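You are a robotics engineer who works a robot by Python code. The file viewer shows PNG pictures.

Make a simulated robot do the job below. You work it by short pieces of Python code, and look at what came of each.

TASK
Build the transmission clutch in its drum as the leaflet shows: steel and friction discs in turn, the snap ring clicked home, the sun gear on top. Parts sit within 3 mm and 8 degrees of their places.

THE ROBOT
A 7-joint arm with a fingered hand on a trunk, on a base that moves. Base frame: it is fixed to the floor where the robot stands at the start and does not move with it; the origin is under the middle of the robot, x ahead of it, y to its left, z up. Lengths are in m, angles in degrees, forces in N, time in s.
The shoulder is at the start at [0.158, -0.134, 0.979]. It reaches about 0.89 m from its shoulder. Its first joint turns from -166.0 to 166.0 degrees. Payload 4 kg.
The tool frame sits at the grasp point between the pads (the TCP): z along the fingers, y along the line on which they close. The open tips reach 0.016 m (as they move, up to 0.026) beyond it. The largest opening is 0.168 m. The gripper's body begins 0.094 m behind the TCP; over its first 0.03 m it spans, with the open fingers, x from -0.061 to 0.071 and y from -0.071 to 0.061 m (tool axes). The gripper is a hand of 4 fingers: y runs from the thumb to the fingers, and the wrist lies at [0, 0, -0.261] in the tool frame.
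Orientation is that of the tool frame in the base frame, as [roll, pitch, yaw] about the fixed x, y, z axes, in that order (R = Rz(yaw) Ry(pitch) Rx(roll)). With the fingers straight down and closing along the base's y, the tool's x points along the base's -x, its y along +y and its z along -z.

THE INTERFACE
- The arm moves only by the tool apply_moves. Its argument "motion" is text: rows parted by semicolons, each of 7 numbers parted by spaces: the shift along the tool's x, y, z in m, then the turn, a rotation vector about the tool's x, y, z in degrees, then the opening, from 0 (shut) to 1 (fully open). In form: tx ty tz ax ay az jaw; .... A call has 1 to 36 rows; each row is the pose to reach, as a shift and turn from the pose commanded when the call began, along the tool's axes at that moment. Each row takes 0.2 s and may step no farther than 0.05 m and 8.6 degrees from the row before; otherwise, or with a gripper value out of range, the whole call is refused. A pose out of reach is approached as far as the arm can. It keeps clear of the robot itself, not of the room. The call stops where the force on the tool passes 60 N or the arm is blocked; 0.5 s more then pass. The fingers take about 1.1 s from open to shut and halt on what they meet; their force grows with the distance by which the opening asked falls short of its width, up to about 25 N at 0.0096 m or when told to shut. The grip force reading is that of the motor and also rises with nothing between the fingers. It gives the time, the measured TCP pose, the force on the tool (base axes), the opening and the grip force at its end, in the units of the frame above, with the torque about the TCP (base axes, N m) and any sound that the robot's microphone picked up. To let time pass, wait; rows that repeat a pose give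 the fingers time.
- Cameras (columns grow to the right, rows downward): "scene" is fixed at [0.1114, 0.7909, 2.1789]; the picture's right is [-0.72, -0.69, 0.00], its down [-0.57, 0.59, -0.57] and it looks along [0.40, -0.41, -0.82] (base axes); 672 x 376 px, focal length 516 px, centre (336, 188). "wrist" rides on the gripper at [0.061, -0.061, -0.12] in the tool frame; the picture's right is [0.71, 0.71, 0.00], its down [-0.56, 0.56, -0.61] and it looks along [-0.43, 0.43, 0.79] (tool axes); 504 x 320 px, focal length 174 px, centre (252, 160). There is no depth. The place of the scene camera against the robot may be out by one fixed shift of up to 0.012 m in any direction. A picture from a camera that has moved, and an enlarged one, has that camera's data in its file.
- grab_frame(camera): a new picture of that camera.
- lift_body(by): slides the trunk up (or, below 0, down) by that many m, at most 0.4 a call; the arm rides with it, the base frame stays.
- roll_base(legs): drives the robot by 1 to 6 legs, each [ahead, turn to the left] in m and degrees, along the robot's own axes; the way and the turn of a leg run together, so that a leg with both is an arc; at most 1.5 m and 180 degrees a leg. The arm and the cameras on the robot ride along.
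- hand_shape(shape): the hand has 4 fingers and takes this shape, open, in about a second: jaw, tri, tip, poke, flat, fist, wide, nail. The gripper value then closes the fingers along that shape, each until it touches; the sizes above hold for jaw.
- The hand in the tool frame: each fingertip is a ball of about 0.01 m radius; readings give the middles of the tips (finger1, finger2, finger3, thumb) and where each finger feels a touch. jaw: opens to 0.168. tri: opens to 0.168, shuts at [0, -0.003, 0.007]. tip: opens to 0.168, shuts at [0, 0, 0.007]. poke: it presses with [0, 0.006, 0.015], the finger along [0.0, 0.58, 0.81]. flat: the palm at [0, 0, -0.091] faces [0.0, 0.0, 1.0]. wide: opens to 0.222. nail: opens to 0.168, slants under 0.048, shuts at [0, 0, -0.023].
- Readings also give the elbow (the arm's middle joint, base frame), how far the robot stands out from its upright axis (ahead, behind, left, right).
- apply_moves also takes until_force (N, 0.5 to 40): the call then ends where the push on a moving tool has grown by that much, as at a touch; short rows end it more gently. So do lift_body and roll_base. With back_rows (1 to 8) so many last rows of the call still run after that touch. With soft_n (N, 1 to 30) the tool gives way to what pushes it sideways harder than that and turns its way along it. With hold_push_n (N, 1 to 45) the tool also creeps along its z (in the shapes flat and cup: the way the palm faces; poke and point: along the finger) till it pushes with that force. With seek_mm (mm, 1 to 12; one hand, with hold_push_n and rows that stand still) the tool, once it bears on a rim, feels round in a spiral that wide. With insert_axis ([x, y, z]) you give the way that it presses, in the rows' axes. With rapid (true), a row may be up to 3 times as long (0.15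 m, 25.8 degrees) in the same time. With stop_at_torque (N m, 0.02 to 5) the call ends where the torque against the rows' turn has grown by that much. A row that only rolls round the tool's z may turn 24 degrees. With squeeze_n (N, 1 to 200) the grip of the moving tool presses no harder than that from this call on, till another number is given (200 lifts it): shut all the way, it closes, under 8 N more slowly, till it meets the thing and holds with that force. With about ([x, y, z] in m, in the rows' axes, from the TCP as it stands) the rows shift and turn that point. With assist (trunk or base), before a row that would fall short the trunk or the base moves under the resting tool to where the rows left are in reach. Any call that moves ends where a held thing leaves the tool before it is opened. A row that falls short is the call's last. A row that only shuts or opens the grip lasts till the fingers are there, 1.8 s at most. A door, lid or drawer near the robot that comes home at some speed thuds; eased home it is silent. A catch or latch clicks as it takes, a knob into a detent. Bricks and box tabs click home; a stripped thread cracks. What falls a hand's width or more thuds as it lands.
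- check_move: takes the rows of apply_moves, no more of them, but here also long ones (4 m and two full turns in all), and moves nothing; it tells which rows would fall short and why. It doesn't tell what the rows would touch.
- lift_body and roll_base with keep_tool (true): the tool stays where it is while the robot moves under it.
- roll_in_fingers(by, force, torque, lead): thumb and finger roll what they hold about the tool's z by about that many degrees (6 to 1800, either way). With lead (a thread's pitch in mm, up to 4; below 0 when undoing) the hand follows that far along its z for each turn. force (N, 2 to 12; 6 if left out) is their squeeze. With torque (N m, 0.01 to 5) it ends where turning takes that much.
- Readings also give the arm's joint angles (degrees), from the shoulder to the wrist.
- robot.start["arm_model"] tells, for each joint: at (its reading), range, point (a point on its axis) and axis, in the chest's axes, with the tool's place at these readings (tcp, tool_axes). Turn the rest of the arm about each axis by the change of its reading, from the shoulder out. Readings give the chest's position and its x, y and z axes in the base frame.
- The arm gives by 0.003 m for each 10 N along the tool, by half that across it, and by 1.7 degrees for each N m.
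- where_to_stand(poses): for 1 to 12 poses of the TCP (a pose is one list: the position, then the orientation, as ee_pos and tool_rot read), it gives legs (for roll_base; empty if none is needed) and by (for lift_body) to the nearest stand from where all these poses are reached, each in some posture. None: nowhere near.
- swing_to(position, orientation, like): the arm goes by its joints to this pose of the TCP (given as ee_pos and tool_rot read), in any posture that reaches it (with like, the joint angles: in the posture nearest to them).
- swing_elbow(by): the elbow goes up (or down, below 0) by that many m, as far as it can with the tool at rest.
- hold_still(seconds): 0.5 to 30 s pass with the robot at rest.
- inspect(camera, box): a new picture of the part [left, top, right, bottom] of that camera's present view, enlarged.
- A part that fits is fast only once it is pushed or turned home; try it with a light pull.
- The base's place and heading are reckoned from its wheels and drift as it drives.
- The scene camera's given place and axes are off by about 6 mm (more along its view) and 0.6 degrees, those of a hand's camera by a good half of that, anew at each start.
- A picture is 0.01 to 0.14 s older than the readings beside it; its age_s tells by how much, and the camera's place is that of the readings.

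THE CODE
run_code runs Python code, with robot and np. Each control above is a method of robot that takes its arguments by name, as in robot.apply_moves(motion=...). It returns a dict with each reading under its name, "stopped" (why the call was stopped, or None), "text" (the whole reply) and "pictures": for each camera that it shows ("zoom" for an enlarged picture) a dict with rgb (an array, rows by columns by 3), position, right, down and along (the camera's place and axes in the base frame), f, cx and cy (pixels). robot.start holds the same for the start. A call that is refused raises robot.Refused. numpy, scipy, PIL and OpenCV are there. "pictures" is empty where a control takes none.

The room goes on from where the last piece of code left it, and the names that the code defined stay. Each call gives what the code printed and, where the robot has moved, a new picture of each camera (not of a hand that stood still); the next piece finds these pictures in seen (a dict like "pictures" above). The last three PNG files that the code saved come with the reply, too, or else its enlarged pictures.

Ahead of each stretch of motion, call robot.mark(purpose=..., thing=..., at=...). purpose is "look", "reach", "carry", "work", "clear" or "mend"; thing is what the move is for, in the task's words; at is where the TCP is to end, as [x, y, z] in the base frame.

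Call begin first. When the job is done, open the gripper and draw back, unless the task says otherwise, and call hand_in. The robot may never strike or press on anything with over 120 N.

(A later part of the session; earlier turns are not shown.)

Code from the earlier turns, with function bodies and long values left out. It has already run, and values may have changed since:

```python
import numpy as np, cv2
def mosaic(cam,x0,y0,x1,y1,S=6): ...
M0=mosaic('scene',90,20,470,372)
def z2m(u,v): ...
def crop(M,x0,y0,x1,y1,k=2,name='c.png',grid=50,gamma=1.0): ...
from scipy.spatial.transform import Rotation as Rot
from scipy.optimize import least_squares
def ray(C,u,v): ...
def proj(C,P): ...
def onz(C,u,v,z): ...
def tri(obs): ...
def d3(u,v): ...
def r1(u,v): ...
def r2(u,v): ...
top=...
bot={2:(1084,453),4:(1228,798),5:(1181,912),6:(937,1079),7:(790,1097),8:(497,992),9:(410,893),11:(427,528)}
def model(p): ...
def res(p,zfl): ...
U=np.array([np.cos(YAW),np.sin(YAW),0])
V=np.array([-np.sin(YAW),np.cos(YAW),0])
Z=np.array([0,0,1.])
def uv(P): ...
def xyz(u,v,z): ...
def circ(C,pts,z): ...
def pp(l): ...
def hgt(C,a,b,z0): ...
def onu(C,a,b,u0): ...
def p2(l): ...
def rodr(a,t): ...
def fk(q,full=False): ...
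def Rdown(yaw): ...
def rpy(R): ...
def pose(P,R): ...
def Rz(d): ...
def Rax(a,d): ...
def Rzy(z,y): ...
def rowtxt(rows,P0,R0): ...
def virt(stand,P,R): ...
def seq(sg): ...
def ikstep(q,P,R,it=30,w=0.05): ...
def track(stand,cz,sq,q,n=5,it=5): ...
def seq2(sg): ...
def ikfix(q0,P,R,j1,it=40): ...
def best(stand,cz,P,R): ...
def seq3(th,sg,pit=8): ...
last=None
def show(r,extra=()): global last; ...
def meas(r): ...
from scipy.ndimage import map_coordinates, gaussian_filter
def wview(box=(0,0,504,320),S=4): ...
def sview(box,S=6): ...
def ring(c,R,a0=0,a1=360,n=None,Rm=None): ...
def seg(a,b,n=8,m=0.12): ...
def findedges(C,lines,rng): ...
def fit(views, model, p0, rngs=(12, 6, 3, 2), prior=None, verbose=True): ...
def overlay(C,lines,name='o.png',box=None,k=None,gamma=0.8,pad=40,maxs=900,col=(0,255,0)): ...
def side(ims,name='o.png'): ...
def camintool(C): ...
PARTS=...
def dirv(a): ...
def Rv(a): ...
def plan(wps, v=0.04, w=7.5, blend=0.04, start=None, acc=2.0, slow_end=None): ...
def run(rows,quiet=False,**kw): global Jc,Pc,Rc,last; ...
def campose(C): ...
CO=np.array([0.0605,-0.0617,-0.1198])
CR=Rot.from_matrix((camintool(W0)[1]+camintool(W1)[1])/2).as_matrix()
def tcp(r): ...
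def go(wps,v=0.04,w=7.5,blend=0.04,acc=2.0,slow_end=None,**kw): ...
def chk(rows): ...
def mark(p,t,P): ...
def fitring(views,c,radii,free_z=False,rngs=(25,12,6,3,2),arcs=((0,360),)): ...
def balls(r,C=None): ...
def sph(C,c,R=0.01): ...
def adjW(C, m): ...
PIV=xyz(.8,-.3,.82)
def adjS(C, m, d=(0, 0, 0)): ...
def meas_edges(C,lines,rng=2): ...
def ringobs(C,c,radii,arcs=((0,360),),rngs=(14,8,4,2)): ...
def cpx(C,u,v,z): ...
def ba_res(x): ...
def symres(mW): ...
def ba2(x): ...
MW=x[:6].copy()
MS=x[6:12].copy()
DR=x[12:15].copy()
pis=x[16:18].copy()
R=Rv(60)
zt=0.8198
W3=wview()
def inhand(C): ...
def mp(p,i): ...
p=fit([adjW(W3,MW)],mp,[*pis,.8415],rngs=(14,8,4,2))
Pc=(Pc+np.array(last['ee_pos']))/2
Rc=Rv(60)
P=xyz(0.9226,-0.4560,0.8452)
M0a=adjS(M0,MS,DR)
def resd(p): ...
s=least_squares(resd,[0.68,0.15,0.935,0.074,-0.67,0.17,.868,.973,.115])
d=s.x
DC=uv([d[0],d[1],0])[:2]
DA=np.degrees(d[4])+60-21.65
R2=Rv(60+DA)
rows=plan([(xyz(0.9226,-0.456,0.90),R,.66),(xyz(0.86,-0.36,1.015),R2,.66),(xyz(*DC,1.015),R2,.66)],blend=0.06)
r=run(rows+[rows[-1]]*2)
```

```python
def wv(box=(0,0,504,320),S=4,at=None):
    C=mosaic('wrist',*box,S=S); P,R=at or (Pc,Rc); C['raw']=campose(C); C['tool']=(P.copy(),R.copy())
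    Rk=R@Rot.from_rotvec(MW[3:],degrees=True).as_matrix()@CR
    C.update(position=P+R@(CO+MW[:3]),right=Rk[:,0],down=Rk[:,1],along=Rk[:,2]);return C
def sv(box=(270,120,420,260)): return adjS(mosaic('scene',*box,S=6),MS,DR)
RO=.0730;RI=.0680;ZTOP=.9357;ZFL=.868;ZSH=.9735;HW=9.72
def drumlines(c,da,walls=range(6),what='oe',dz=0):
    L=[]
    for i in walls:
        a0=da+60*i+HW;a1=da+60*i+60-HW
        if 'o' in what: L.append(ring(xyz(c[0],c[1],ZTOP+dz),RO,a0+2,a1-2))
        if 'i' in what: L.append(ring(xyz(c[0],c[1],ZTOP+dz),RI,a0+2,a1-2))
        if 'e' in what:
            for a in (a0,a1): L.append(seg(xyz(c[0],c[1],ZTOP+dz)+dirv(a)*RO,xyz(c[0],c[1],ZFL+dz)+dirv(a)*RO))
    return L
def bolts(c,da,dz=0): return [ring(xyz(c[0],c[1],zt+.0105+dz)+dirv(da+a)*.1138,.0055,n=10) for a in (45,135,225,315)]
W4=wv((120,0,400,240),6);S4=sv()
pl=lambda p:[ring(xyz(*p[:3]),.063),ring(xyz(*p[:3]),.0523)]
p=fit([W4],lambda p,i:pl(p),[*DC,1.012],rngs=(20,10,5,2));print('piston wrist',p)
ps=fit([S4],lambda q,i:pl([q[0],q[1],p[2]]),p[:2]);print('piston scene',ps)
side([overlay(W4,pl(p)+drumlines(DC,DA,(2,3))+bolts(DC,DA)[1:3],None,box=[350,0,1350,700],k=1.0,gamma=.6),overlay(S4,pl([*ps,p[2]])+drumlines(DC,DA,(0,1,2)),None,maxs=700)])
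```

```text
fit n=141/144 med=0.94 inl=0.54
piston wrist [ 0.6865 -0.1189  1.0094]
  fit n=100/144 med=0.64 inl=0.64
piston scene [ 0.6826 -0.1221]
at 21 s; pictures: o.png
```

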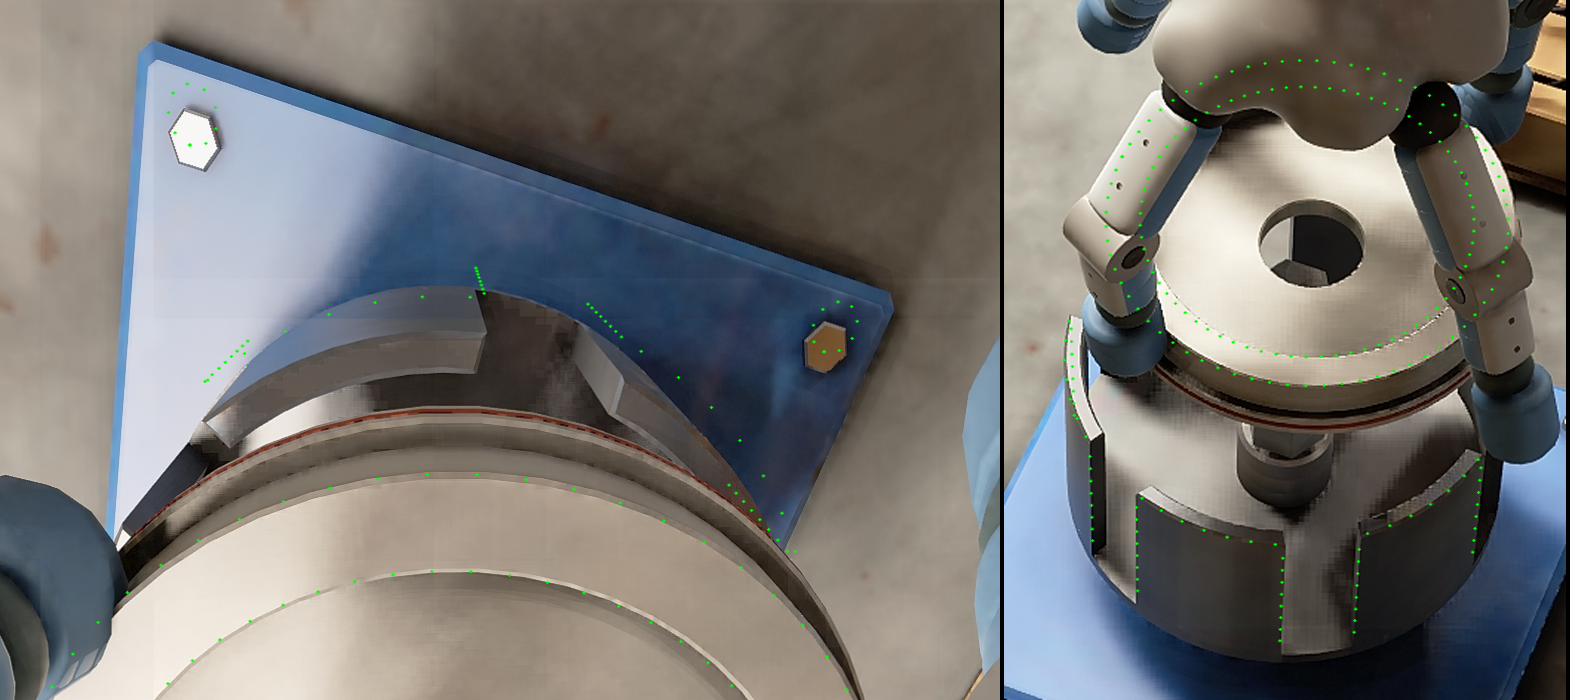

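```python
def tiltR(a,b): return Rax(U,a)@Rax(V,b)@np.c_[U,V,Z]
def pl(p):
    Rm=tiltR(p[3],p[4]);c=xyz(*p[:3]); return [ring(c,p[5],Rm=Rm),ring(c,p[6],Rm=Rm)]
pq=fit([W4],lambda p,i:pl(p),[*p,0,0,.063,.0523],rngs=(6,3,2),prior=[1,1,1,10,10,.00002,.001]);print('piston wrist',pq)
def dl(p):
    return [ring(xyz(p[0],p[1],ZTOP+p[3]),RO,p[2]+180+HW+2,p[2]+240-HW-2),ring(xyz(p[0],p[1],ZTOP+p[3]),RO,p[2]+180-HW-28,p[2]+180-HW-2)]
cor=[((350+486,331),180+HW),((350+626,374),180-HW),((350+204,419),240-HW)]
def rr(p):
    o=[proj(W4,xyz(p[0],p[1],ZTOP+p[3])+dirv(a+p[2])*RO)-np.array(t) for t,a in cor]
    o+=[proj(W4,xyz(p[0],p[1],zt+.0105+p[3])+dirv(a+p[2])*.1138)-np.array(t) for t,a in [((350+194,139),225),((350+827,348),135)]]
    o+=[proj(W4,xyz(p[0],p[1],ZFL+p[3])+dirv(a+p[2])*RO)-np.array(t) for t,a in [((350+474,290),180+HW),((350+578,323),180-HW)]]
    return np.concatenate(o)
s=least_squares(rr,[*DC,DA,0]);print(s.x,s.fun.round(1)); dw=s.x
ps=fit([S4],lambda q,i:[l[10:40] for l in pl([q[0],q[1],*pq[2:]])]+[ring(xyz(q[0],q[1],q[2]),.0166)],[*ps,pq[2]-.014],rngs=(6,3,2));print('piston scene',ps,ps[:2]-DC)
print('wrist rel',pq[:2]-dw[:2])
```

```text
fit n=142/144 med=0.26 inl=0.80
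piston wrist [ 0.6861 -0.1185  1.0098 -0.965  -0.3393  0.063   0.052 ]
[ 0.6907 -0.1182  0.468  -0.0015] [-1.3 -0.7 -2.2 -0.2 -2.5 -1.2  2.9  2.1  1.7  0.1  0.2 -0.3  3.3  0.8]
  fit n=125/132 med=0.51 inl=0.77
piston scene [ 0.6811 -0.1228  0.9967] [-0.0052 -0.0035]
wrist rel [-0.0046 -0.0003]
at 21 s; pictures: none, as the robot has not moved
```

```python
T=DC+np.array([0.0049,0.001])
rows=plan([(xyz(*T,1.004),R2,.66),(xyz(*T,0.9645),R2,.66)],v=0.012,blend=0.005)
r=run(rows,until_force=4)
W5=wv((120,0,400,240),6);S5=sv()
pq=fit([W5],lambda p,i:pl(p),[pq[0]+.0049,pq[1]+.001,pq[2]-.0505,*pq[3:]],rngs=(6,3,2),prior=[1,1,1,10,10,.00002,.001]);print('piston wrist',pq)
ps=fit([S5],lambda q,i:[l[10:40] for l in pl([q[0],q[1],*pq[2:]])]+[ring(xyz(q[0],q[1],q[2]),.0166)],[*DC,pq[2]-.014],rngs=(8,4,2));print('piston scene',ps,ps[:2]-DC)
side([overlay(W5,pl(pq)+drumlines(dw,dw[2],(2,3),dz=dw[3])+bolts(dw,dw[2],dw[3])[1:3],None,box=[300,0,1400,700],k=0.9,gamma=.6),overlay(S5,pl([*ps[:2],*pq[2:]])+drumlines(DC,DA,(0,1,2)),None,maxs=700)])
```

```text
uv [ 0.691  -0.1197  0.9635] rpy [179.7, 0.1, 172.1] F [ 0.6  1.2 -3.8] T [0.0, -0.02, -0.04] w 0.1199 g 22.6 q [6.5, -64.4, 9.1, 114.0, 0.1, 56.6, -3.5] | touch: [None, [0.0012, 0.0636, 0.0063], None, [0.0009, -0.0616, 0.0067]] | joints allow a turn about the tool's z of: [180.0, -170.0]
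   cam-tcp [ 0.6912 -0.1194  0.9665] err mm [ 0.1 -1.1  2. ] deg [ 0.1  -0.3  -0.18]
  fit n=140/144 med=0.20 inl=0.96
piston wrist [ 0.6909 -0.1174  0.9593 -1.1563 -0.5902  0.063   0.052 ]
  fit n=122/132 med=0.50 inl=0.74
piston scene [ 0.6857 -0.1215  0.9453] [-0.0006 -0.0022]
at 23 s; pictures: scene, wrist, o.png
```

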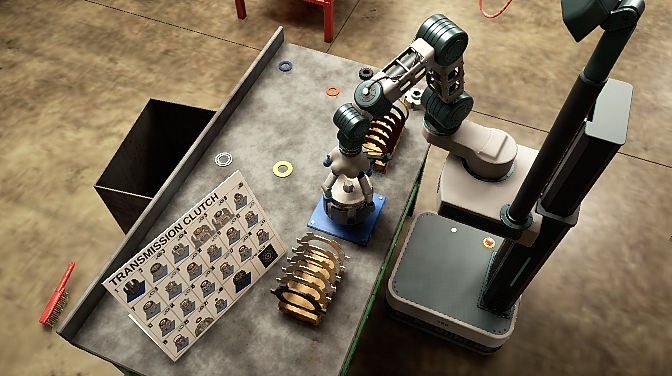

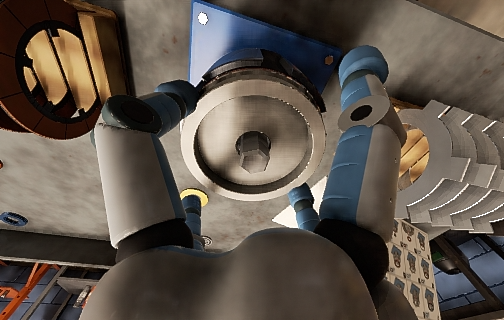

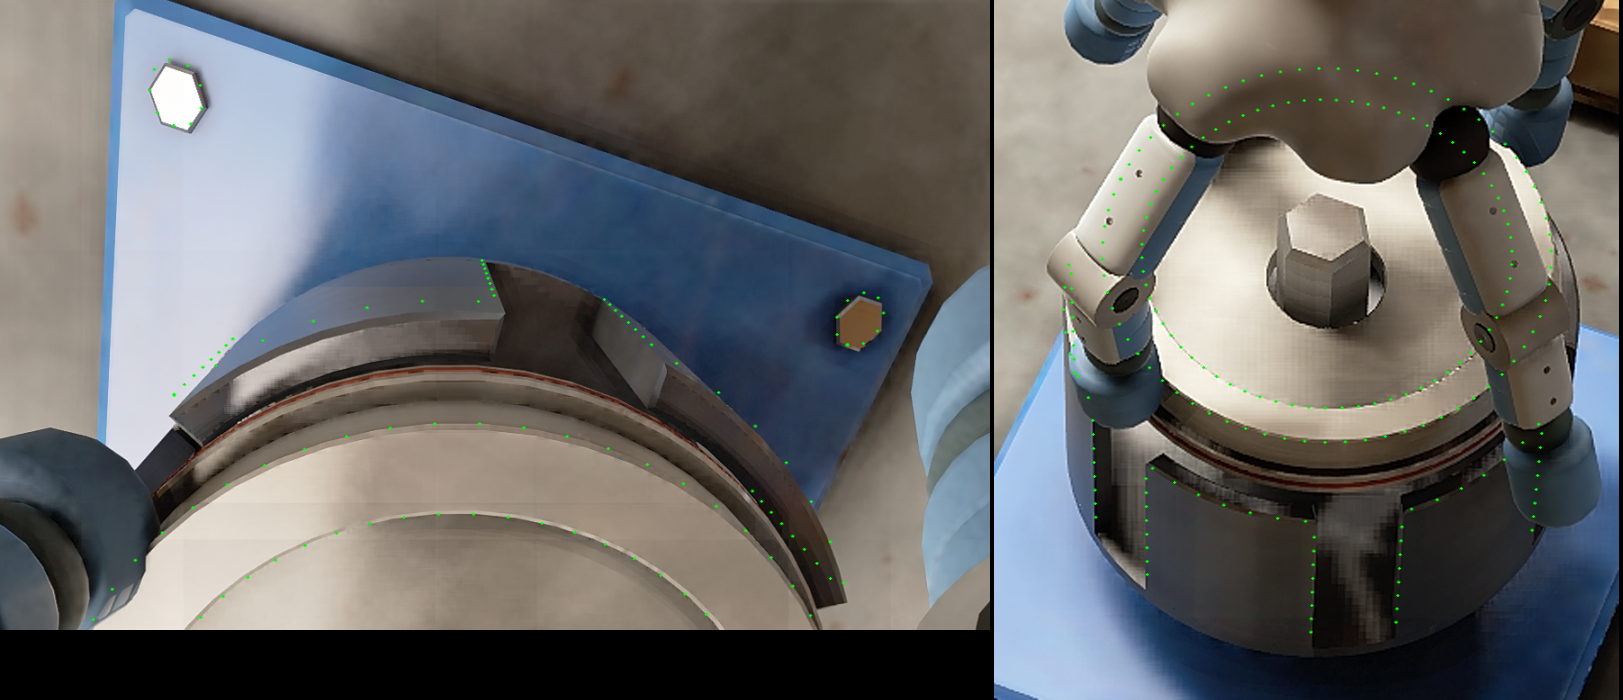

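```python
def hexl(c,R,a,Rm=None,n=6,m=.15):
    e1,e2=(U,V) if Rm is None else (Rm[:,0],Rm[:,1])
    v=[np.asarray(c)+R*(np.cos(np.radians(a+60*i))*e1+np.sin(np.radians(a+60*i))*e2) for i in range(7)]
    return [seg(v[i],v[i+1],n,m) for i in range(6)]
hv=[(806,294),(874,319),(884,386),(826,417),(752,392),(743,325)]
H=np.array([uv(onz(M0a,*d3(*t),ZSH)) for t in hv]);c=H.mean(0);print(c,np.linalg.norm(H-c,axis=1),np.degrees(np.arctan2(H[:,1]-c[1],H[:,0]-c[0])))
hs=fit([M0a],lambda p,i:hexl(xyz(p[0],p[1],ZSH),p[2],p[3]),[c[0],c[1],.0115,0.5],rngs=(4,2));print('scene hex',hs)
hw=fit([W5],lambda p,i:hexl(xyz(p[0],p[1],p[2]),hs[2],p[3]),[dw[0],dw[1],ZSH,hs[3]],rngs=(16,8,4,2));print('wrist hex',hw)
ho=fit([W5],lambda p,i:[ring(xyz(p[0],p[1],p[2]),.0166,60,330)],[pq[0],pq[1],pq[2]-.014],rngs=(8,4,2));print('hole',ho)
side([overlay(W5,hexl(xyz(*hw[:3]),hs[2],hw[3])+[ring(xyz(*ho),.0166,n=30)],None,maxs=600,gamma=.7),overlay(W5,drumlines(dw,dw[2],(2,3),dz=dw[3]),None,box=[780,260,1120,500],k=2.6,gamma=.5)])
```

```text
[ 0.6857 -0.1194  0.9735] [0.012  0.0119 0.0124 0.012  0.0122 0.0126] [ -61.7943 -120.8877  174.3869  120.9427   58.3154   -4.9326]
  fit n=36/36 med=0.07 inl=1.00
scene hex [ 0.6859 -0.1195  0.0117  0.2966]
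  fit n=34/36 med=0.12 inl=1.00
wrist hex [ 0.6937 -0.1161  0.9689  0.5284]
  fit n=49/54 med=0.31 inl=0.80
hole [ 0.6891 -0.1182  0.9492]
at 23 s; pictures: o.png
```

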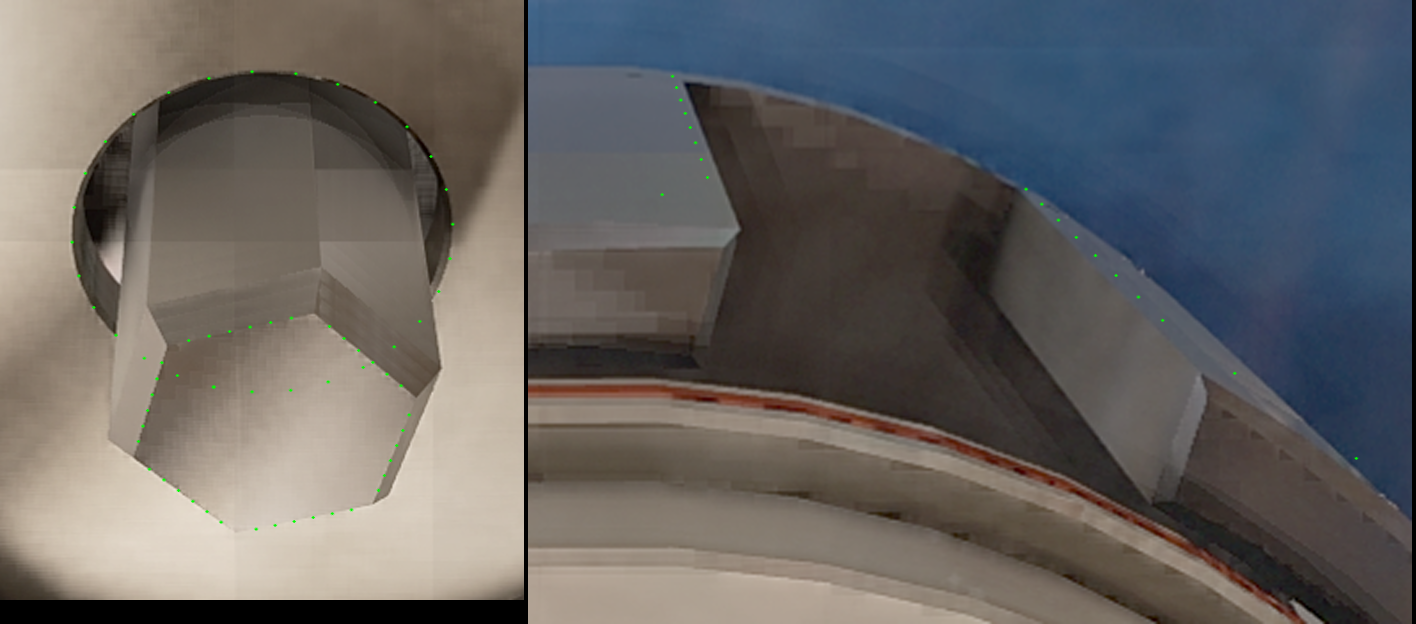

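```python
DP=[]  # (view, kind, angle, px)
for i,t in enumerate(top): DP.append(('S','top',-60-60*(i//2)+(1 if i%2==0 else -1)*1j,d3(*t)))
for i,t in bot.items(): DP.append(('S','fl',-60-60*(i//2)+(1 if i%2==0 else -1)*1j,d3(*t)))
DP+=[('S','sh',0,proj(M0a,xyz(hs[0],hs[1],ZSH)))]+[('S','b',a,d3(*t)) for a,t in zip((-135,135,45),[(1394,624),(1069,1379),(169,1059)])]
DP+=[('4','top',180+1j,(836,331)),('4','top',180-1j,(976,374)),('4','top',240-1j,(554,419)),('4','b',225,(544,139)),('4','b',135,(1177,348)),('4','fl',180+1j,(824,290)),('4','fl',180-1j,(928,323))]
DP+=[('5','top',180+1j,(860.8,348.8)),('5','top',180-1j,(1038.5,403.5)),('5','top',240-1j,(487.8,460)),('5','top',120+1j,(1241,670)),('5','fl',180+1j,(839.6,291.5)),('5','fl',180-1j,(969.2,332.3)),('5','b',225,(496.7,107.8)),('5','b',135,(1255.6,358.9)),('5','sh',0,proj(W5,xyz(*hw[:3])))]
def mv(C,m,piv=None):
    p,Rk=campose(C);D=Rot.from_rotvec(m[3:6],degrees=True).as_matrix();piv=p if piv is None else piv;Rk=D@Rk
    o=dict(C);o.update(position=piv+D@(p-piv)+m[:3],right=Rk[:,0],down=Rk[:,1],along=Rk[:,2]);return o
def dpt(g,kind,a):
    a=complex(a);ang=g[2]+a.real+a.imag*g[3]
    z,r={'top':(g[4],g[5]),'fl':(g[6],g[5]),'sh':(g[7],0),'b':(g[8],g[9])}[kind]
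    return xyz(g[0],g[1],z)+dirv(ang)*r
def rb(x):
    g=x[:10];Cs={'S':mv(M0a,x[10:16],PIV),'4':mv(W4,x[16:22],W4['tool'][0]),'5':mv(W5,x[22:28],W5['tool'][0])}
    o=[(proj(Cs[v],dpt(g,k_,a))-np.array(t))/(0.8 if v=='S' else 1.2) for v,k_,a,t in DP]
    o+=[x[10:13]/.006,x[13:16]/.4,x[16:19]/.002,x[19:22]/.3,x[22:25]/.002,x[25:28]/.3,(x[16:19]-x[22:25])/.0005,(x[19:22]-x[25:28])/.2,[(g[8]-zt-.0105)/.002]]
    return np.concatenate(o)
s=least_squares(rb,np.r_[dw[:3],HW,ZTOP,RO,ZFL,ZSH,zt+.0105,.1138,np.zeros(18)],x_scale='jac');x=s.x
print(x[:10]);print(x[10:].reshape(3,6));print(s.fun[48:80].round(1))
W5b=mv(W5,x[22:28],W5['tool'][0]);S5b=mv(S5,x[10:16],PIV)
pq2=fit([W5b,S5b],lambda p,i:pl(p) if i==0 else [l[10:40] for l in pl(p)],pq,rngs=(8,4,2),prior=[1,1,1,10,10,.001,.001]);print('piston both',pq2,pq2[:2]-x[:2])
pq1=fit([W5b],lambda p,i:pl(p),pq,rngs=(8,4,2),prior=[1,1,1,10,10,.00001,.001]);print('piston wrist',pq1,pq1[:2]-x[:2])
```

```text
[ 0.6912 -0.117   0.4162  9.6438  0.9338  0.073   0.8667  0.9717  0.8294  0.1139]
[[ 0.0041  0.0021 -0.0018 -0.4111 -0.075  -0.1849]
 [ 0.      0.0002  0.0006  0.4719  0.0542  0.0192]
 [-0.0005 -0.0004  0.0005  0.4062 -0.0556  0.0544]]
[ 0.8  0.4 -1.4  0.4 -0.5 -0.   0.1  0.2 -0.1 -0.5 -0.1 -0.4  1.7  0.3 -0.8 -0.9  1.   0.4  0.5  0.5  0.8 -0.5 -1.3 -0.4 -1.2  0.3  0.6 -0.1  0.5  0.8 -0.5
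 -0.2]
  fit n=194/204 med=0.24 inl=0.90
piston both [ 0.6905 -0.1175  0.9595 -0.8    -0.7851  0.0631  0.0521] [-0.0008 -0.0005]
  fit n=140/144 med=0.17 inl=0.96
piston wrist [ 0.6903 -0.1175  0.9598 -0.805  -0.794   0.063   0.052 ] [-0.001  -0.0005]
at 23 s; pictures: none, as the robot has not moved
```

```python
DC=x[:2].copy();DA=x[2];HW=x[3];ZTOP=x[4];ZFL=x[6];ZSH=x[7];MS2=x[10:16].copy()
def sv(box=(270,120,420,260)): return mv(adjS(mosaic('scene',*box,S=6),MS,DR),MS2,PIV)
M0b=mv(M0a,MS2,PIV)
T=T+np.array([0.0009,0.0005])
rows=plan([(xyz(*T,0.9625),R2,.66),(xyz(*T,0.887),R2,.66)],v=0.005,blend=0.002)
r=run(rows,until_force=6)
```

```text
uv [ 0.692  -0.1178  0.8969] rpy [179.7, 0.2, 172.0] F [-1.7 -0.6 -4.1] T [-0.05, -0.07, -0.04] w 0.1199 g 22.8 q [6.4, -64.4, 17.3, 118.4, 0.3, 44.0, -3.5] STOP stopped in row 17: the force on the tool changed by as much as was asked; the commanded pose now lies on the row's line, as far along as the tool got | touch: [[0.0736, 0.0002, -0.0394], [0.0008, 0.0634, 0.0068], [-0.0718, 0.0, -0.0392], [0.0013, -0.0624, 0.0061]] | joints allow a turn about the tool's z of: [180.0, -170.0] | stopped in row 17: the force on the tool changed by as much as was asked; the commanded pose now lies on the row's line, as far along as the tool got
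   cam-tcp [ 0.6903 -0.1184  0.8991] err mm [-1.8 -0.6 12.1] deg [-0.02 -0.24 -0.17]
at 27 s; pictures: scene, wrist
```

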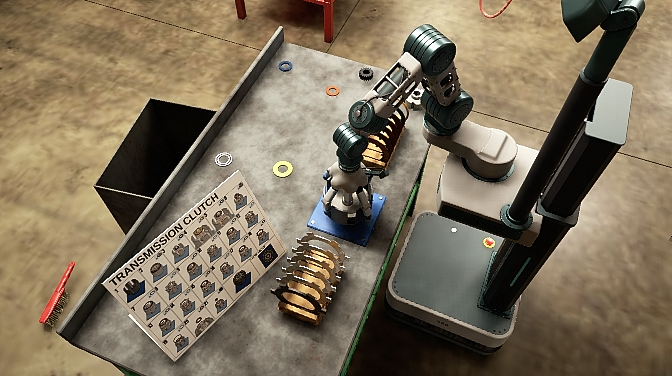

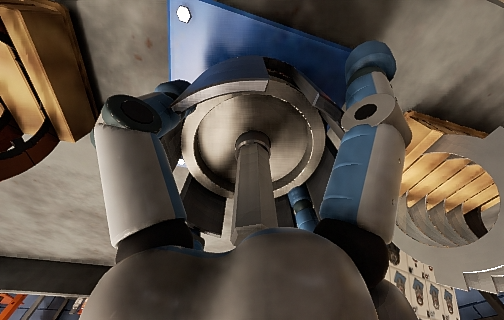

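```python
z0=(Pc[2]+last['ee_pos'][2])/2
def resync(P,R):
    global Pc,Rc; Pc=np.array(P);Rc=R.copy()
resync(xyz(*T,z0),R2)
rows=[(xyz(*T,z0),R2,.72),(xyz(*T,z0-.002),R2,.725),(xyz(*T,z0-.004),R2,.73),(xyz(*T,z0-.0055),R2,.73)]
r=run(rows+[rows[-1]]*2,until_force=6)
```

```text
uv [ 0.6924 -0.1179  0.8959] rpy [179.6, 0.1, 172.1] F [-1.1 -0.5  1. ] T [0.03, -0.01, 0.03] w 0.1232 g 0.1 q [6.4, -64.3, 17.4, 118.4, 0.1, 43.8, -3.6] STOP stopped in row 4: the force on the tool changed by as much as was asked; the commanded pose now lies on the row's line, as far along as the tool got | touch: [[0.0742, -0.0007, -0.0398], [0.001, 0.0629, 0.0072], [-0.0726, -0.0007, -0.0406], [0.0012, -0.0624, 0.0064]] | joints allow a turn about the tool's z of: [180.0, -170.0] | stopped in row 4: the force on the tool changed by as much as was asked; the commanded pose now lies on the row's line, as far along as the tool got
   cam-tcp [ 0.692  -0.1167  0.8981] err mm [-0.   1.1  5.6] deg [ 0.18 -0.3  -0.06]
at 29 s; pictures: scene, wrist
```

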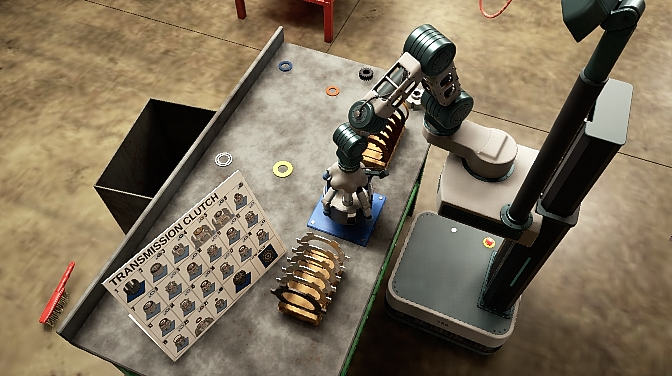

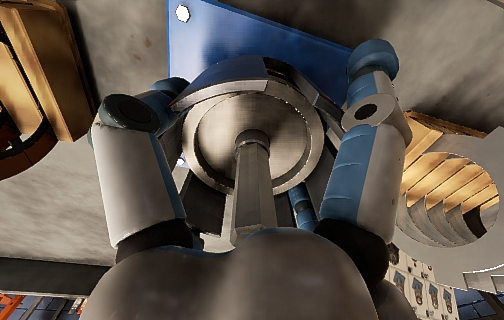

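```python
resync(xyz(*T,0.897),R2)
W6=wv((120,0,400,280),6)
pl2=lambda p:[ring(xyz(*p[:3]),.052,Rm=tiltR(p[3],p[4]))]
q=fit([W6],lambda p,i:pl2(p),[*DC,.888,0,0],rngs=(14,8,4,2));print(q)
overlay(W6,pl2(q)+drumlines(DC,DA,(2,3)),maxs=900,gamma=.6);
```

```text
fit n=62/72 med=0.11 inl=0.97
[ 0.6918 -0.1177  0.8886 -0.5626  0.4847]
at 29 s; pictures: o.png
```

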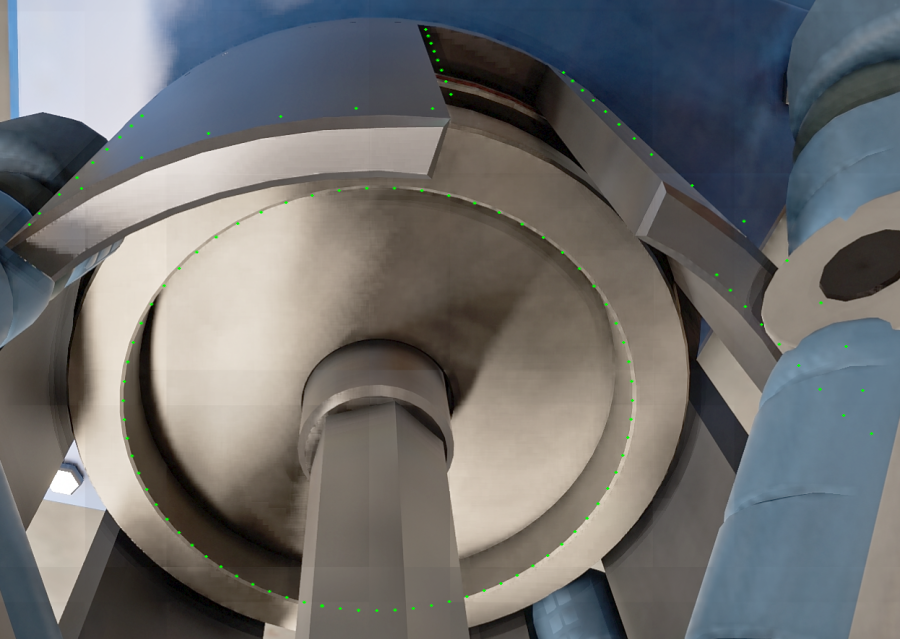

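```python
LOC={}
for n in ('blue','orange','yellow','bearing'):
    h={'blue':.0078,'orange':.004,'yellow':.0042,'bearing':.0042}[n]
    c=uv(onz(M0b,*proj(M0,xyz(*PARTS[n][:3])),zt+h))
    q=fit([M0b],lambda p,i:[ring(xyz(p[0],p[1],zt+h),p[2]),ring(xyz(p[0],p[1],zt+h),p[3])],[*c[:2],*PARTS[n][3]],rngs=(3,2),verbose=False); LOC[n]=np.r_[q,h]; print(n,LOC[n])
def lean(hd,a,yaw=None):
    d=dirv(hd); return Rax(np.cross(d,Z),a)@Rv(hd if yaw is None else yaw)
Rb=lean(-17,42); TH=np.array([0,-0.02,0.007])
b=LOC['blue']; tgt=xyz(b[0],b[1],zt+.009)-dirv(-17)*0.003
Pb=tgt-Rb@TH
mark('clear','piston',xyz(*T,1.0))
r=run([(xyz(*T,0.898),R2,.80)]+plan([(xyz(*T,0.998),R2,.82)],start=(xyz(*T,0.898),R2,.80),v=0.03,slow_end=0.5),quiet=True)
mark('reach','blue spring ring',Pb)
rows=plan([(xyz(0.80,-0.24,1.01),lean(17,10,40),.6),(xyz(0.98,-0.47,0.97),lean(-8,30),.2),(Pb+Z*0.035-dirv(-17)*0.01,Rb,.12)],blend=0.1); chk(rows+[(Pb,Rb,.12)])
r=run(rows); print(r['fingertips'])
```

```text
blue [ 1.1496 -0.6289  0.0259  0.0168  0.0078]
orange [ 0.9342 -0.578   0.0238  0.0144  0.004 ]
yellow [ 0.9451 -0.1858  0.0318  0.0167  0.0042]
bearing [ 1.1418 -0.1463  0.0278  0.0167  0.0042]
check: every row is in reach
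uv [ 1.1461 -0.63    0.8791] rpy [138.0, -0.2, 94.6] F [-0.2 -0.3 -0.3] T [0.01, -0.03, -0.02] w 0.0212 g 0.0 q [29.2, -17.6, 60.4, 62.0, 2.9, 15.5, 2.7] | joints allow a turn about the tool's z of: [170.0, -170.0]
   cam-tcp [ 1.1463 -0.6282  0.8805] err mm [-0.6 -0.1 -1.9] deg [ 0.26 -0.08 -0.05]
[[0.1242, 0.0002, -0.0132], [0.0005, 0.0197, 0.0058], [-0.1242, -0.0001, -0.0128], [0.0003, -0.0192, 0.0075]]
at 35 s; pictures: scene, wrist
```

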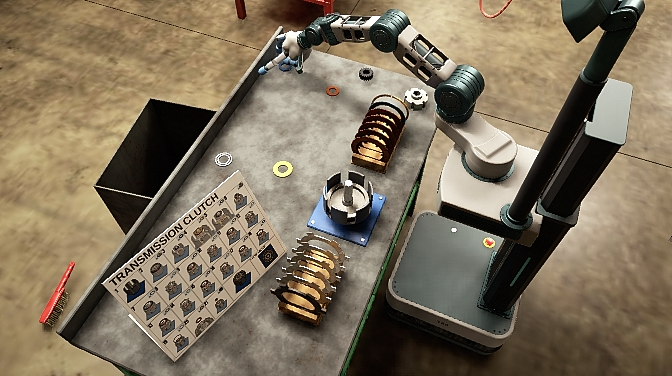

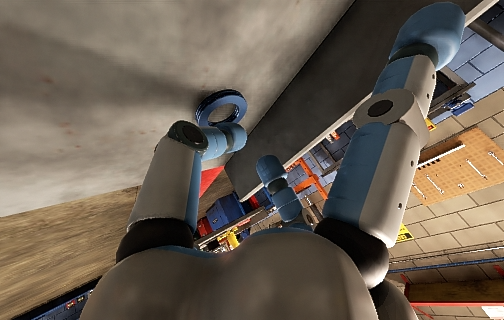

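```python
W7=wv((170,60,290,160),6)
q=fit([W7],lambda p,i:[ring(xyz(p[0],p[1],p[2]),b[2],40,320),ring(xyz(p[0],p[1],p[2]),b[3],40,320)],[b[0],b[1],zt+b[4]],rngs=(20,10,5,2),prior=[1,1,.001]);print(q)
overlay(W7,[ring(xyz(*q),b[2],n=30),ring(xyz(*q),b[3],n=30)],maxs=450,gamma=.6);
```

```text
fit n=63/112 med=0.80 inl=0.60
[ 1.1431 -0.6221  0.832 ]
at 35 s; pictures: o.png
```

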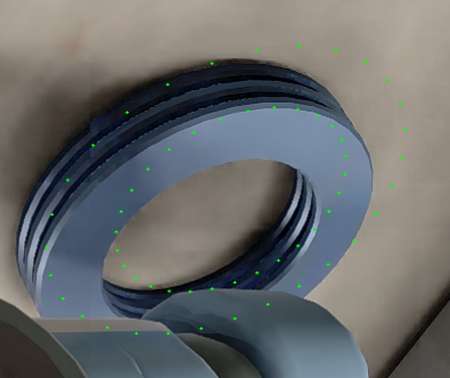

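```python
def gradimg(C,sig=1.5):
    g=gaussian_filter((C['rgb']/255.)**0.7,(sig,sig,0)); return np.gradient(g,axis=1),np.gradient(g,axis=0)
def score(C,lines,cap=0.03):
    if 'gx' not in C: C['gx'],C['gy']=gradimg(C)
    ps=[proj(C,l) for l in lines]; t=np.vstack([np.gradient(p,axis=0) for p in ps]); p=np.vstack(ps)
    t/=np.linalg.norm(t,axis=1)[:,None]+1e-9;H,W=C['rgb'].shape[:2]
    x=np.clip(p[:,0].astype(int),0,W-1);y=np.clip(p[:,1].astype(int),0,H-1)
    return np.minimum(cap,np.linalg.norm(-t[:,1:2]*C['gx'][y,x]+t[:,0:1]*C['gy'][y,x],axis=1)).mean()
def coarse(C,f,p0,span=0.008,step=0.0005):
    L0=f(np.array(p0,float));g=np.arange(-span,span+1e-9,step)
    _,a,b_=max((score(C,[l+xyz(a,b_,0) for l in L0]),a,b_) for a in g for b_ in g)
    p=np.array(p0,float);p[:2]+=[a,b_];return p
def locring(C,b,z=None,span=0.008,c=None,dz=.001):
    f=lambda p:[ring(xyz(*p[:3]),b[2]),ring(xyz(*p[:3]),b[3])]
    c=b[:2] if c is None else c
    p=coarse(C,f,[c[0],c[1],zt+b[4] if z is None else z],span); p=fit([C],lambda p,i:f(p),p,rngs=(5,3,2),prior=[1,1,dz]); return p,f(p)
q,L=locring(W7,b);print(q,q[:2]-b[:2]); overlay(W7,L,maxs=400,gamma=.6);
```

```text
fit n=121/144 med=0.76 inl=0.68
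[ 1.1473 -0.6338  0.8282] [-0.0023 -0.0049]
at 35 s; pictures: o.png
```

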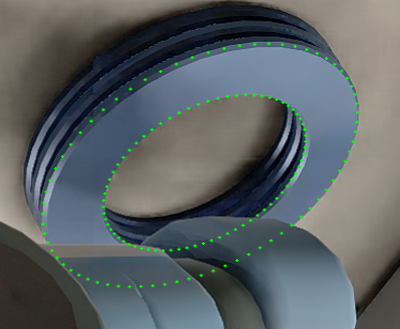

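```python
TH=np.array([0.0003,-0.0192,0.0075])
t0_=xyz(q[0],q[1],zt+.0115)
r=go([(t0_+Z*0.012-Rb@TH,Rb,.12),(t0_-Rb@TH,Rb,.12)],v=0.012,blend=0.006,until_force=3)
print(r['stopped'])
if not r['stopped']:
    Re=lean(-12,26); t1=xyz(0.982,-0.49,zt+.0115)
    mark('work','blue spring ring',t1-Re@TH)
    rows=plan([(t1,Re,.12)],start=(t0_,Rb,.12),v=0.022)
    rows=[(P-R@TH,R,j) for P,R,j in rows]; chk(rows)
    r=run(rows)
```

```text
uv [ 1.1558 -0.6362  0.8515] rpy [137.9, -0.3, 94.7] F [0.3 0.1 1.4] T [-0.01, 0.0, 0.02] w 0.022 g 0.1 q [27.7, -15.0, 66.9, 55.2, 2.0, 15.8, 2.0] STOP stopped in row 5: the force on the tool changed by as much as was asked; the commanded pose now lies on the row's line, as far along as the tool got | touch: [None, None, None, [-0.0001, -0.0401, -0.0042]] | joints allow a turn about the tool's z of: [170.0, -170.0] | stopped in row 5: the force on the tool changed by as much as was asked; the commanded pose now lies on the row's line, as far along as the tool got
   cam-tcp [ 1.1556 -0.6364  0.8521] err mm [-0.4  0.4  2.4] deg [ 0.22 -0.14 -0.07]
stopped in row 5: the force on the tool changed by as much as was asked; the commanded pose now lies on the row's line, as far along as the tool got
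at 37 s; pictures: scene, wrist
```

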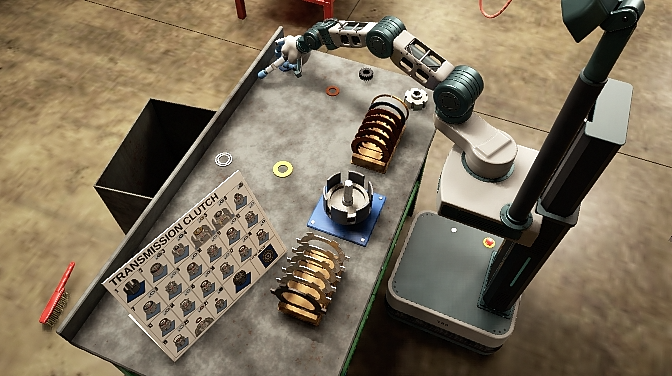

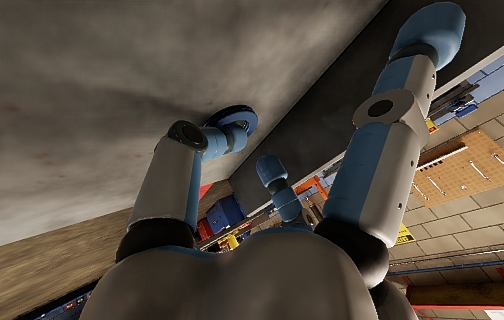

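```python
resync(xyz(1.1558,-0.6364,0.8518),Rb)
t0_=Pc+Rb@TH; print(uv(t0_))
Re=lean(-12,26); t1=xyz(0.980,-0.49,zt+.0118)
mark('work','blue spring ring',t1-Re@TH)
rows=plan([(t1,Re,.12)],start=(t0_,Rb,.12),v=0.02)
rows=[(P-R@TH,R,j) for P,R,j in rows]; chk(rows)
r=run(rows)
```

```text
[ 1.147  -0.6334  0.8334]
check: every row is in reach
uv [ 0.9936 -0.4946  0.8481] rpy [153.9, -0.2, 99.6] F [ 1.3 -0.3  0.3] T [-0.01, -0.04, 0.01] w 0.0215 g 0.1 q [28.9, -30.0, 37.7, 103.7, 5.3, 12.9, 9.8] | touch: [None, None, None, [0.0013, -0.029, 0.0081]] | joints allow a turn about the tool's z of: [170.0, -180.0]
   cam-tcp [ 0.9943 -0.4929  0.8489] err mm [0.7 0.3 2.1] deg [ 0.07 -0.18 -0.07]
at 40 s; pictures: scene, wrist
```

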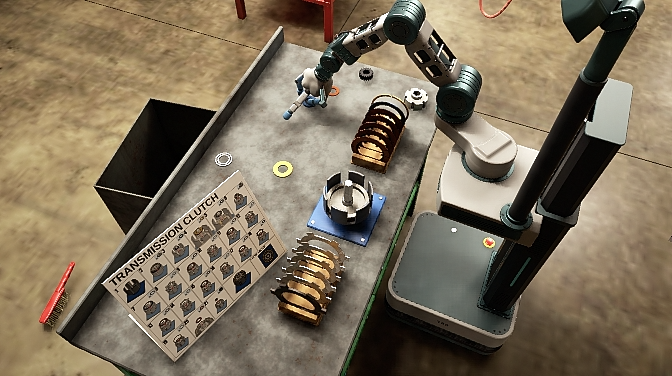

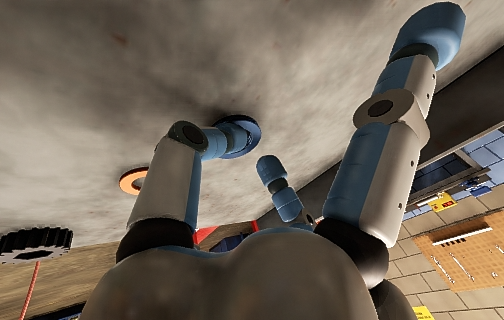

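```python
Rp=Rv(0)
mark('reach','blue spring ring',xyz(0.985,-0.494,0.836))
r=go([(Pc+Z*0.016+dirv(-35)*0.003,Re,.12),(xyz(0.985,-0.494,0.872),Rp,.3)],blend=0.008,quiet=True)
r=robot.hand_shape(shape='jaw'); Jc=1.0; show(r,('fingertips',))
W8=wv((170,60,330,200),6)
q,L=locring(W8,b,c=(0.985,-0.494));print(q); overlay(W8,L,maxs=400,gamma=.6);
```

```text
uv [ 0.9864 -0.495   0.8739] rpy [-179.9, -0.3, 111.6] F [-0.3 -0.7  0.6] T [-0.03, -0.02, 0.0] w 0.1673 g 0.1 q [22.4, -17.6, 50.2, 68.1, -0.6, 61.8, -5.2] | fingertips: [[0.0948, 0.0, 0.006], [0.0003, 0.0908, 0.0072], [-0.0947, -0.0002, 0.0069], [0.0003, -0.092, 0.0071]]
  fit n=144/144 med=0.61 inl=0.67
[ 0.9846 -0.4992  0.823 ]
at 42 s; pictures: scene, wrist, o.png
```

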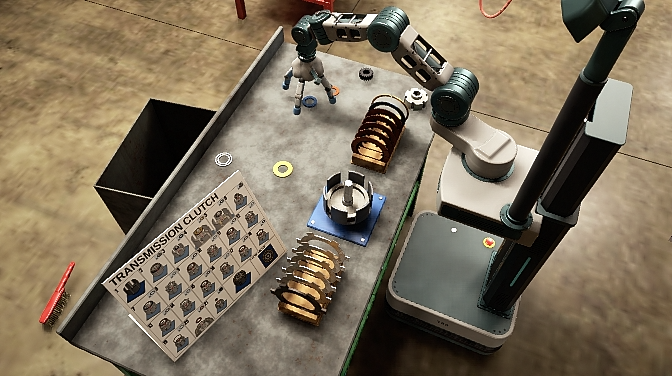

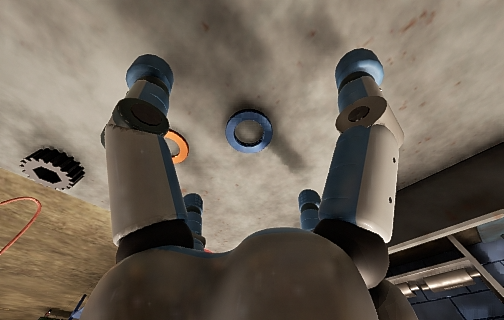

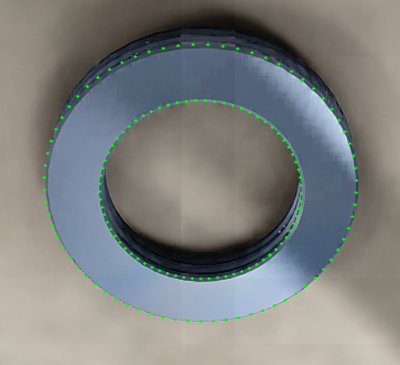

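```python
def atz(C,q,z): return uv(onz(C,*proj(C,xyz(*q[:3])),z))
c=atz(W8,q,zt+b[4]);print(c)
def touchdown(c,R,j,z1=0.8405,f=2.5):
    rows=plan([(xyz(c[0],c[1],z1),R,j)],v=0.02,slow_end=1)
    run(rows,quiet=True)
    r=run([(xyz(c[0],c[1],z1-0.002*i),R,j) for i in range(1,7)],until_force=f)
    return r
r=run(plan([(xyz(c[0],c[1],0.855),Rp,.45),(xyz(c[0],c[1],0.8368),Rp,.42)],v=0.012,blend=0.01)); print(r['fingertips'])
```

```text
[ 0.9829 -0.4974  0.8276]
uv [ 0.9832 -0.4968  0.8381] rpy [-179.9, -0.2, 111.6] F [0.4 0.2 1.3] T [-0.05, -0.06, 0.03] w 0.0737 g 4.1 q [22.6, -17.6, 53.5, 69.4, -0.4, 57.0, -5.6] | touch: [None, None, [-0.0509, -0.0005, 0.0186], None] | joints allow a turn about the tool's z of: [180.0, -170.0]
   cam-tcp [ 0.9834 -0.4976  0.8389] err mm [ 0.5 -0.2  2.1] deg [ 0.22  0.04 -0.06]
[[0.0473, 0.0002, 0.0067], [-0.0003, 0.0485, 0.0065], [-0.0478, 0.0003, 0.007], [0.0006, -0.0477, 0.0077]]
at 44 s; pictures: scene, wrist
```

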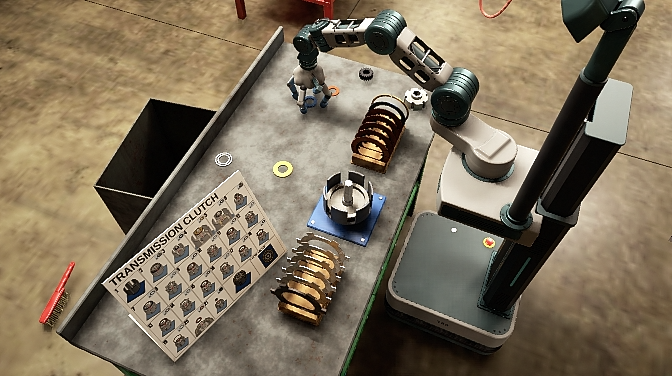

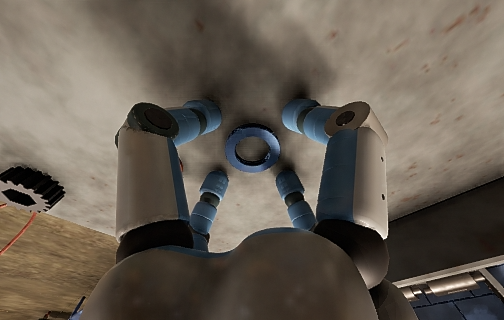

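```python
P=xyz(c[0],c[1],0.8384)
r=run([(P,Rp,.36),(P,Rp,.24),(P,Rp,.24)],squeeze_n=12); print(r['fingertips'])
mark('carry','blue spring ring',xyz(*DC,0.895))
r=go([(P+Z*0.03,Rp,.24)],v=0.015); print(r['fingertips'])
```

```text
uv [ 0.9854 -0.4979  0.8401] rpy [179.8, -0.3, 111.6] F [1.5 0.2 4.6] T [-0.02, -0.04, 0.0] w 0.046 g 7.7 q [22.6, -17.5, 53.4, 69.2, -0.5, 57.2, -5.6] | mean force: [-0.22, -0.11, 1.21] | touch: [[0.026, -0.0007, 0.0141], [0.0029, 0.0268, 0.0141], [-0.0257, 0.0032, 0.0134], [-0.0025, -0.0235, 0.0144]] | joints allow a turn about the tool's z of: [180.0, -170.0]
   cam-tcp [ 0.9848 -0.4961  0.8408] err mm [1.9 1.2 2.4] deg [ 0.2  -0.26 -0.08]
[[0.0256, -0.0001, 0.0028], [0.0004, 0.0271, 0.0039], [-0.026, 0.0005, 0.0031], [0.0, -0.0241, 0.0028]]
uv [ 0.9829 -0.4985  0.8695] rpy [179.9, -0.3, 111.6] F [0.1 0.4 0.4] T [0.0, -0.01, -0.02] w 0.0437 g 9.1 q [22.4, -17.2, 50.1, 69.1, -0.6, 60.8, -5.6] | joints allow a turn about the tool's z of: [180.0, -170.0]
   cam-tcp [ 0.9843 -0.4971  0.8696] err mm [1.4 0.2 1.2] deg [ 0.28 -0.06 -0.02]
[[0.0222, -0.0003, 0.0034], [0.0003, 0.0238, 0.0024], [-0.0239, -0.0004, 0.0025], [-0.0007, -0.0246, 0.004]]
at 47 s; pictures: scene, wrist
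```

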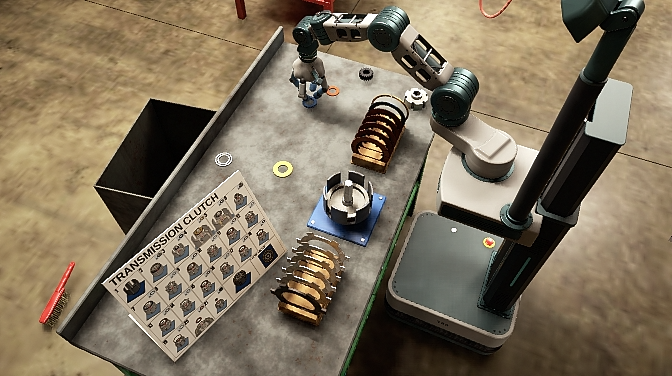

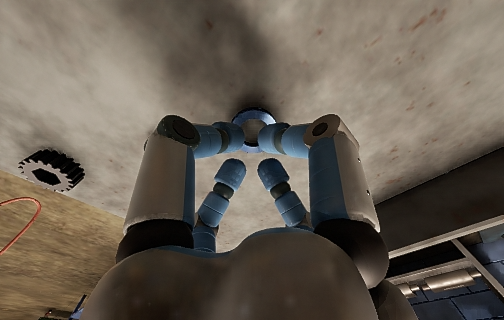

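```python
W9=wv((140,80,370,260),6);S9=sv((260,40,380,130))
side([overlay(W9,[sph(W9,Pc+Rc@np.array(t),.009) for t in last['fingertips']],None,box=[0,0,1380,1000],k=.8,gamma=.7),cv2.resize(S9['rgb'][60:460,120:480],None,fx=2,fy=2,interpolation=cv2.INTER_CUBIC)])
```

```text
at 47 s; pictures: o.png
```

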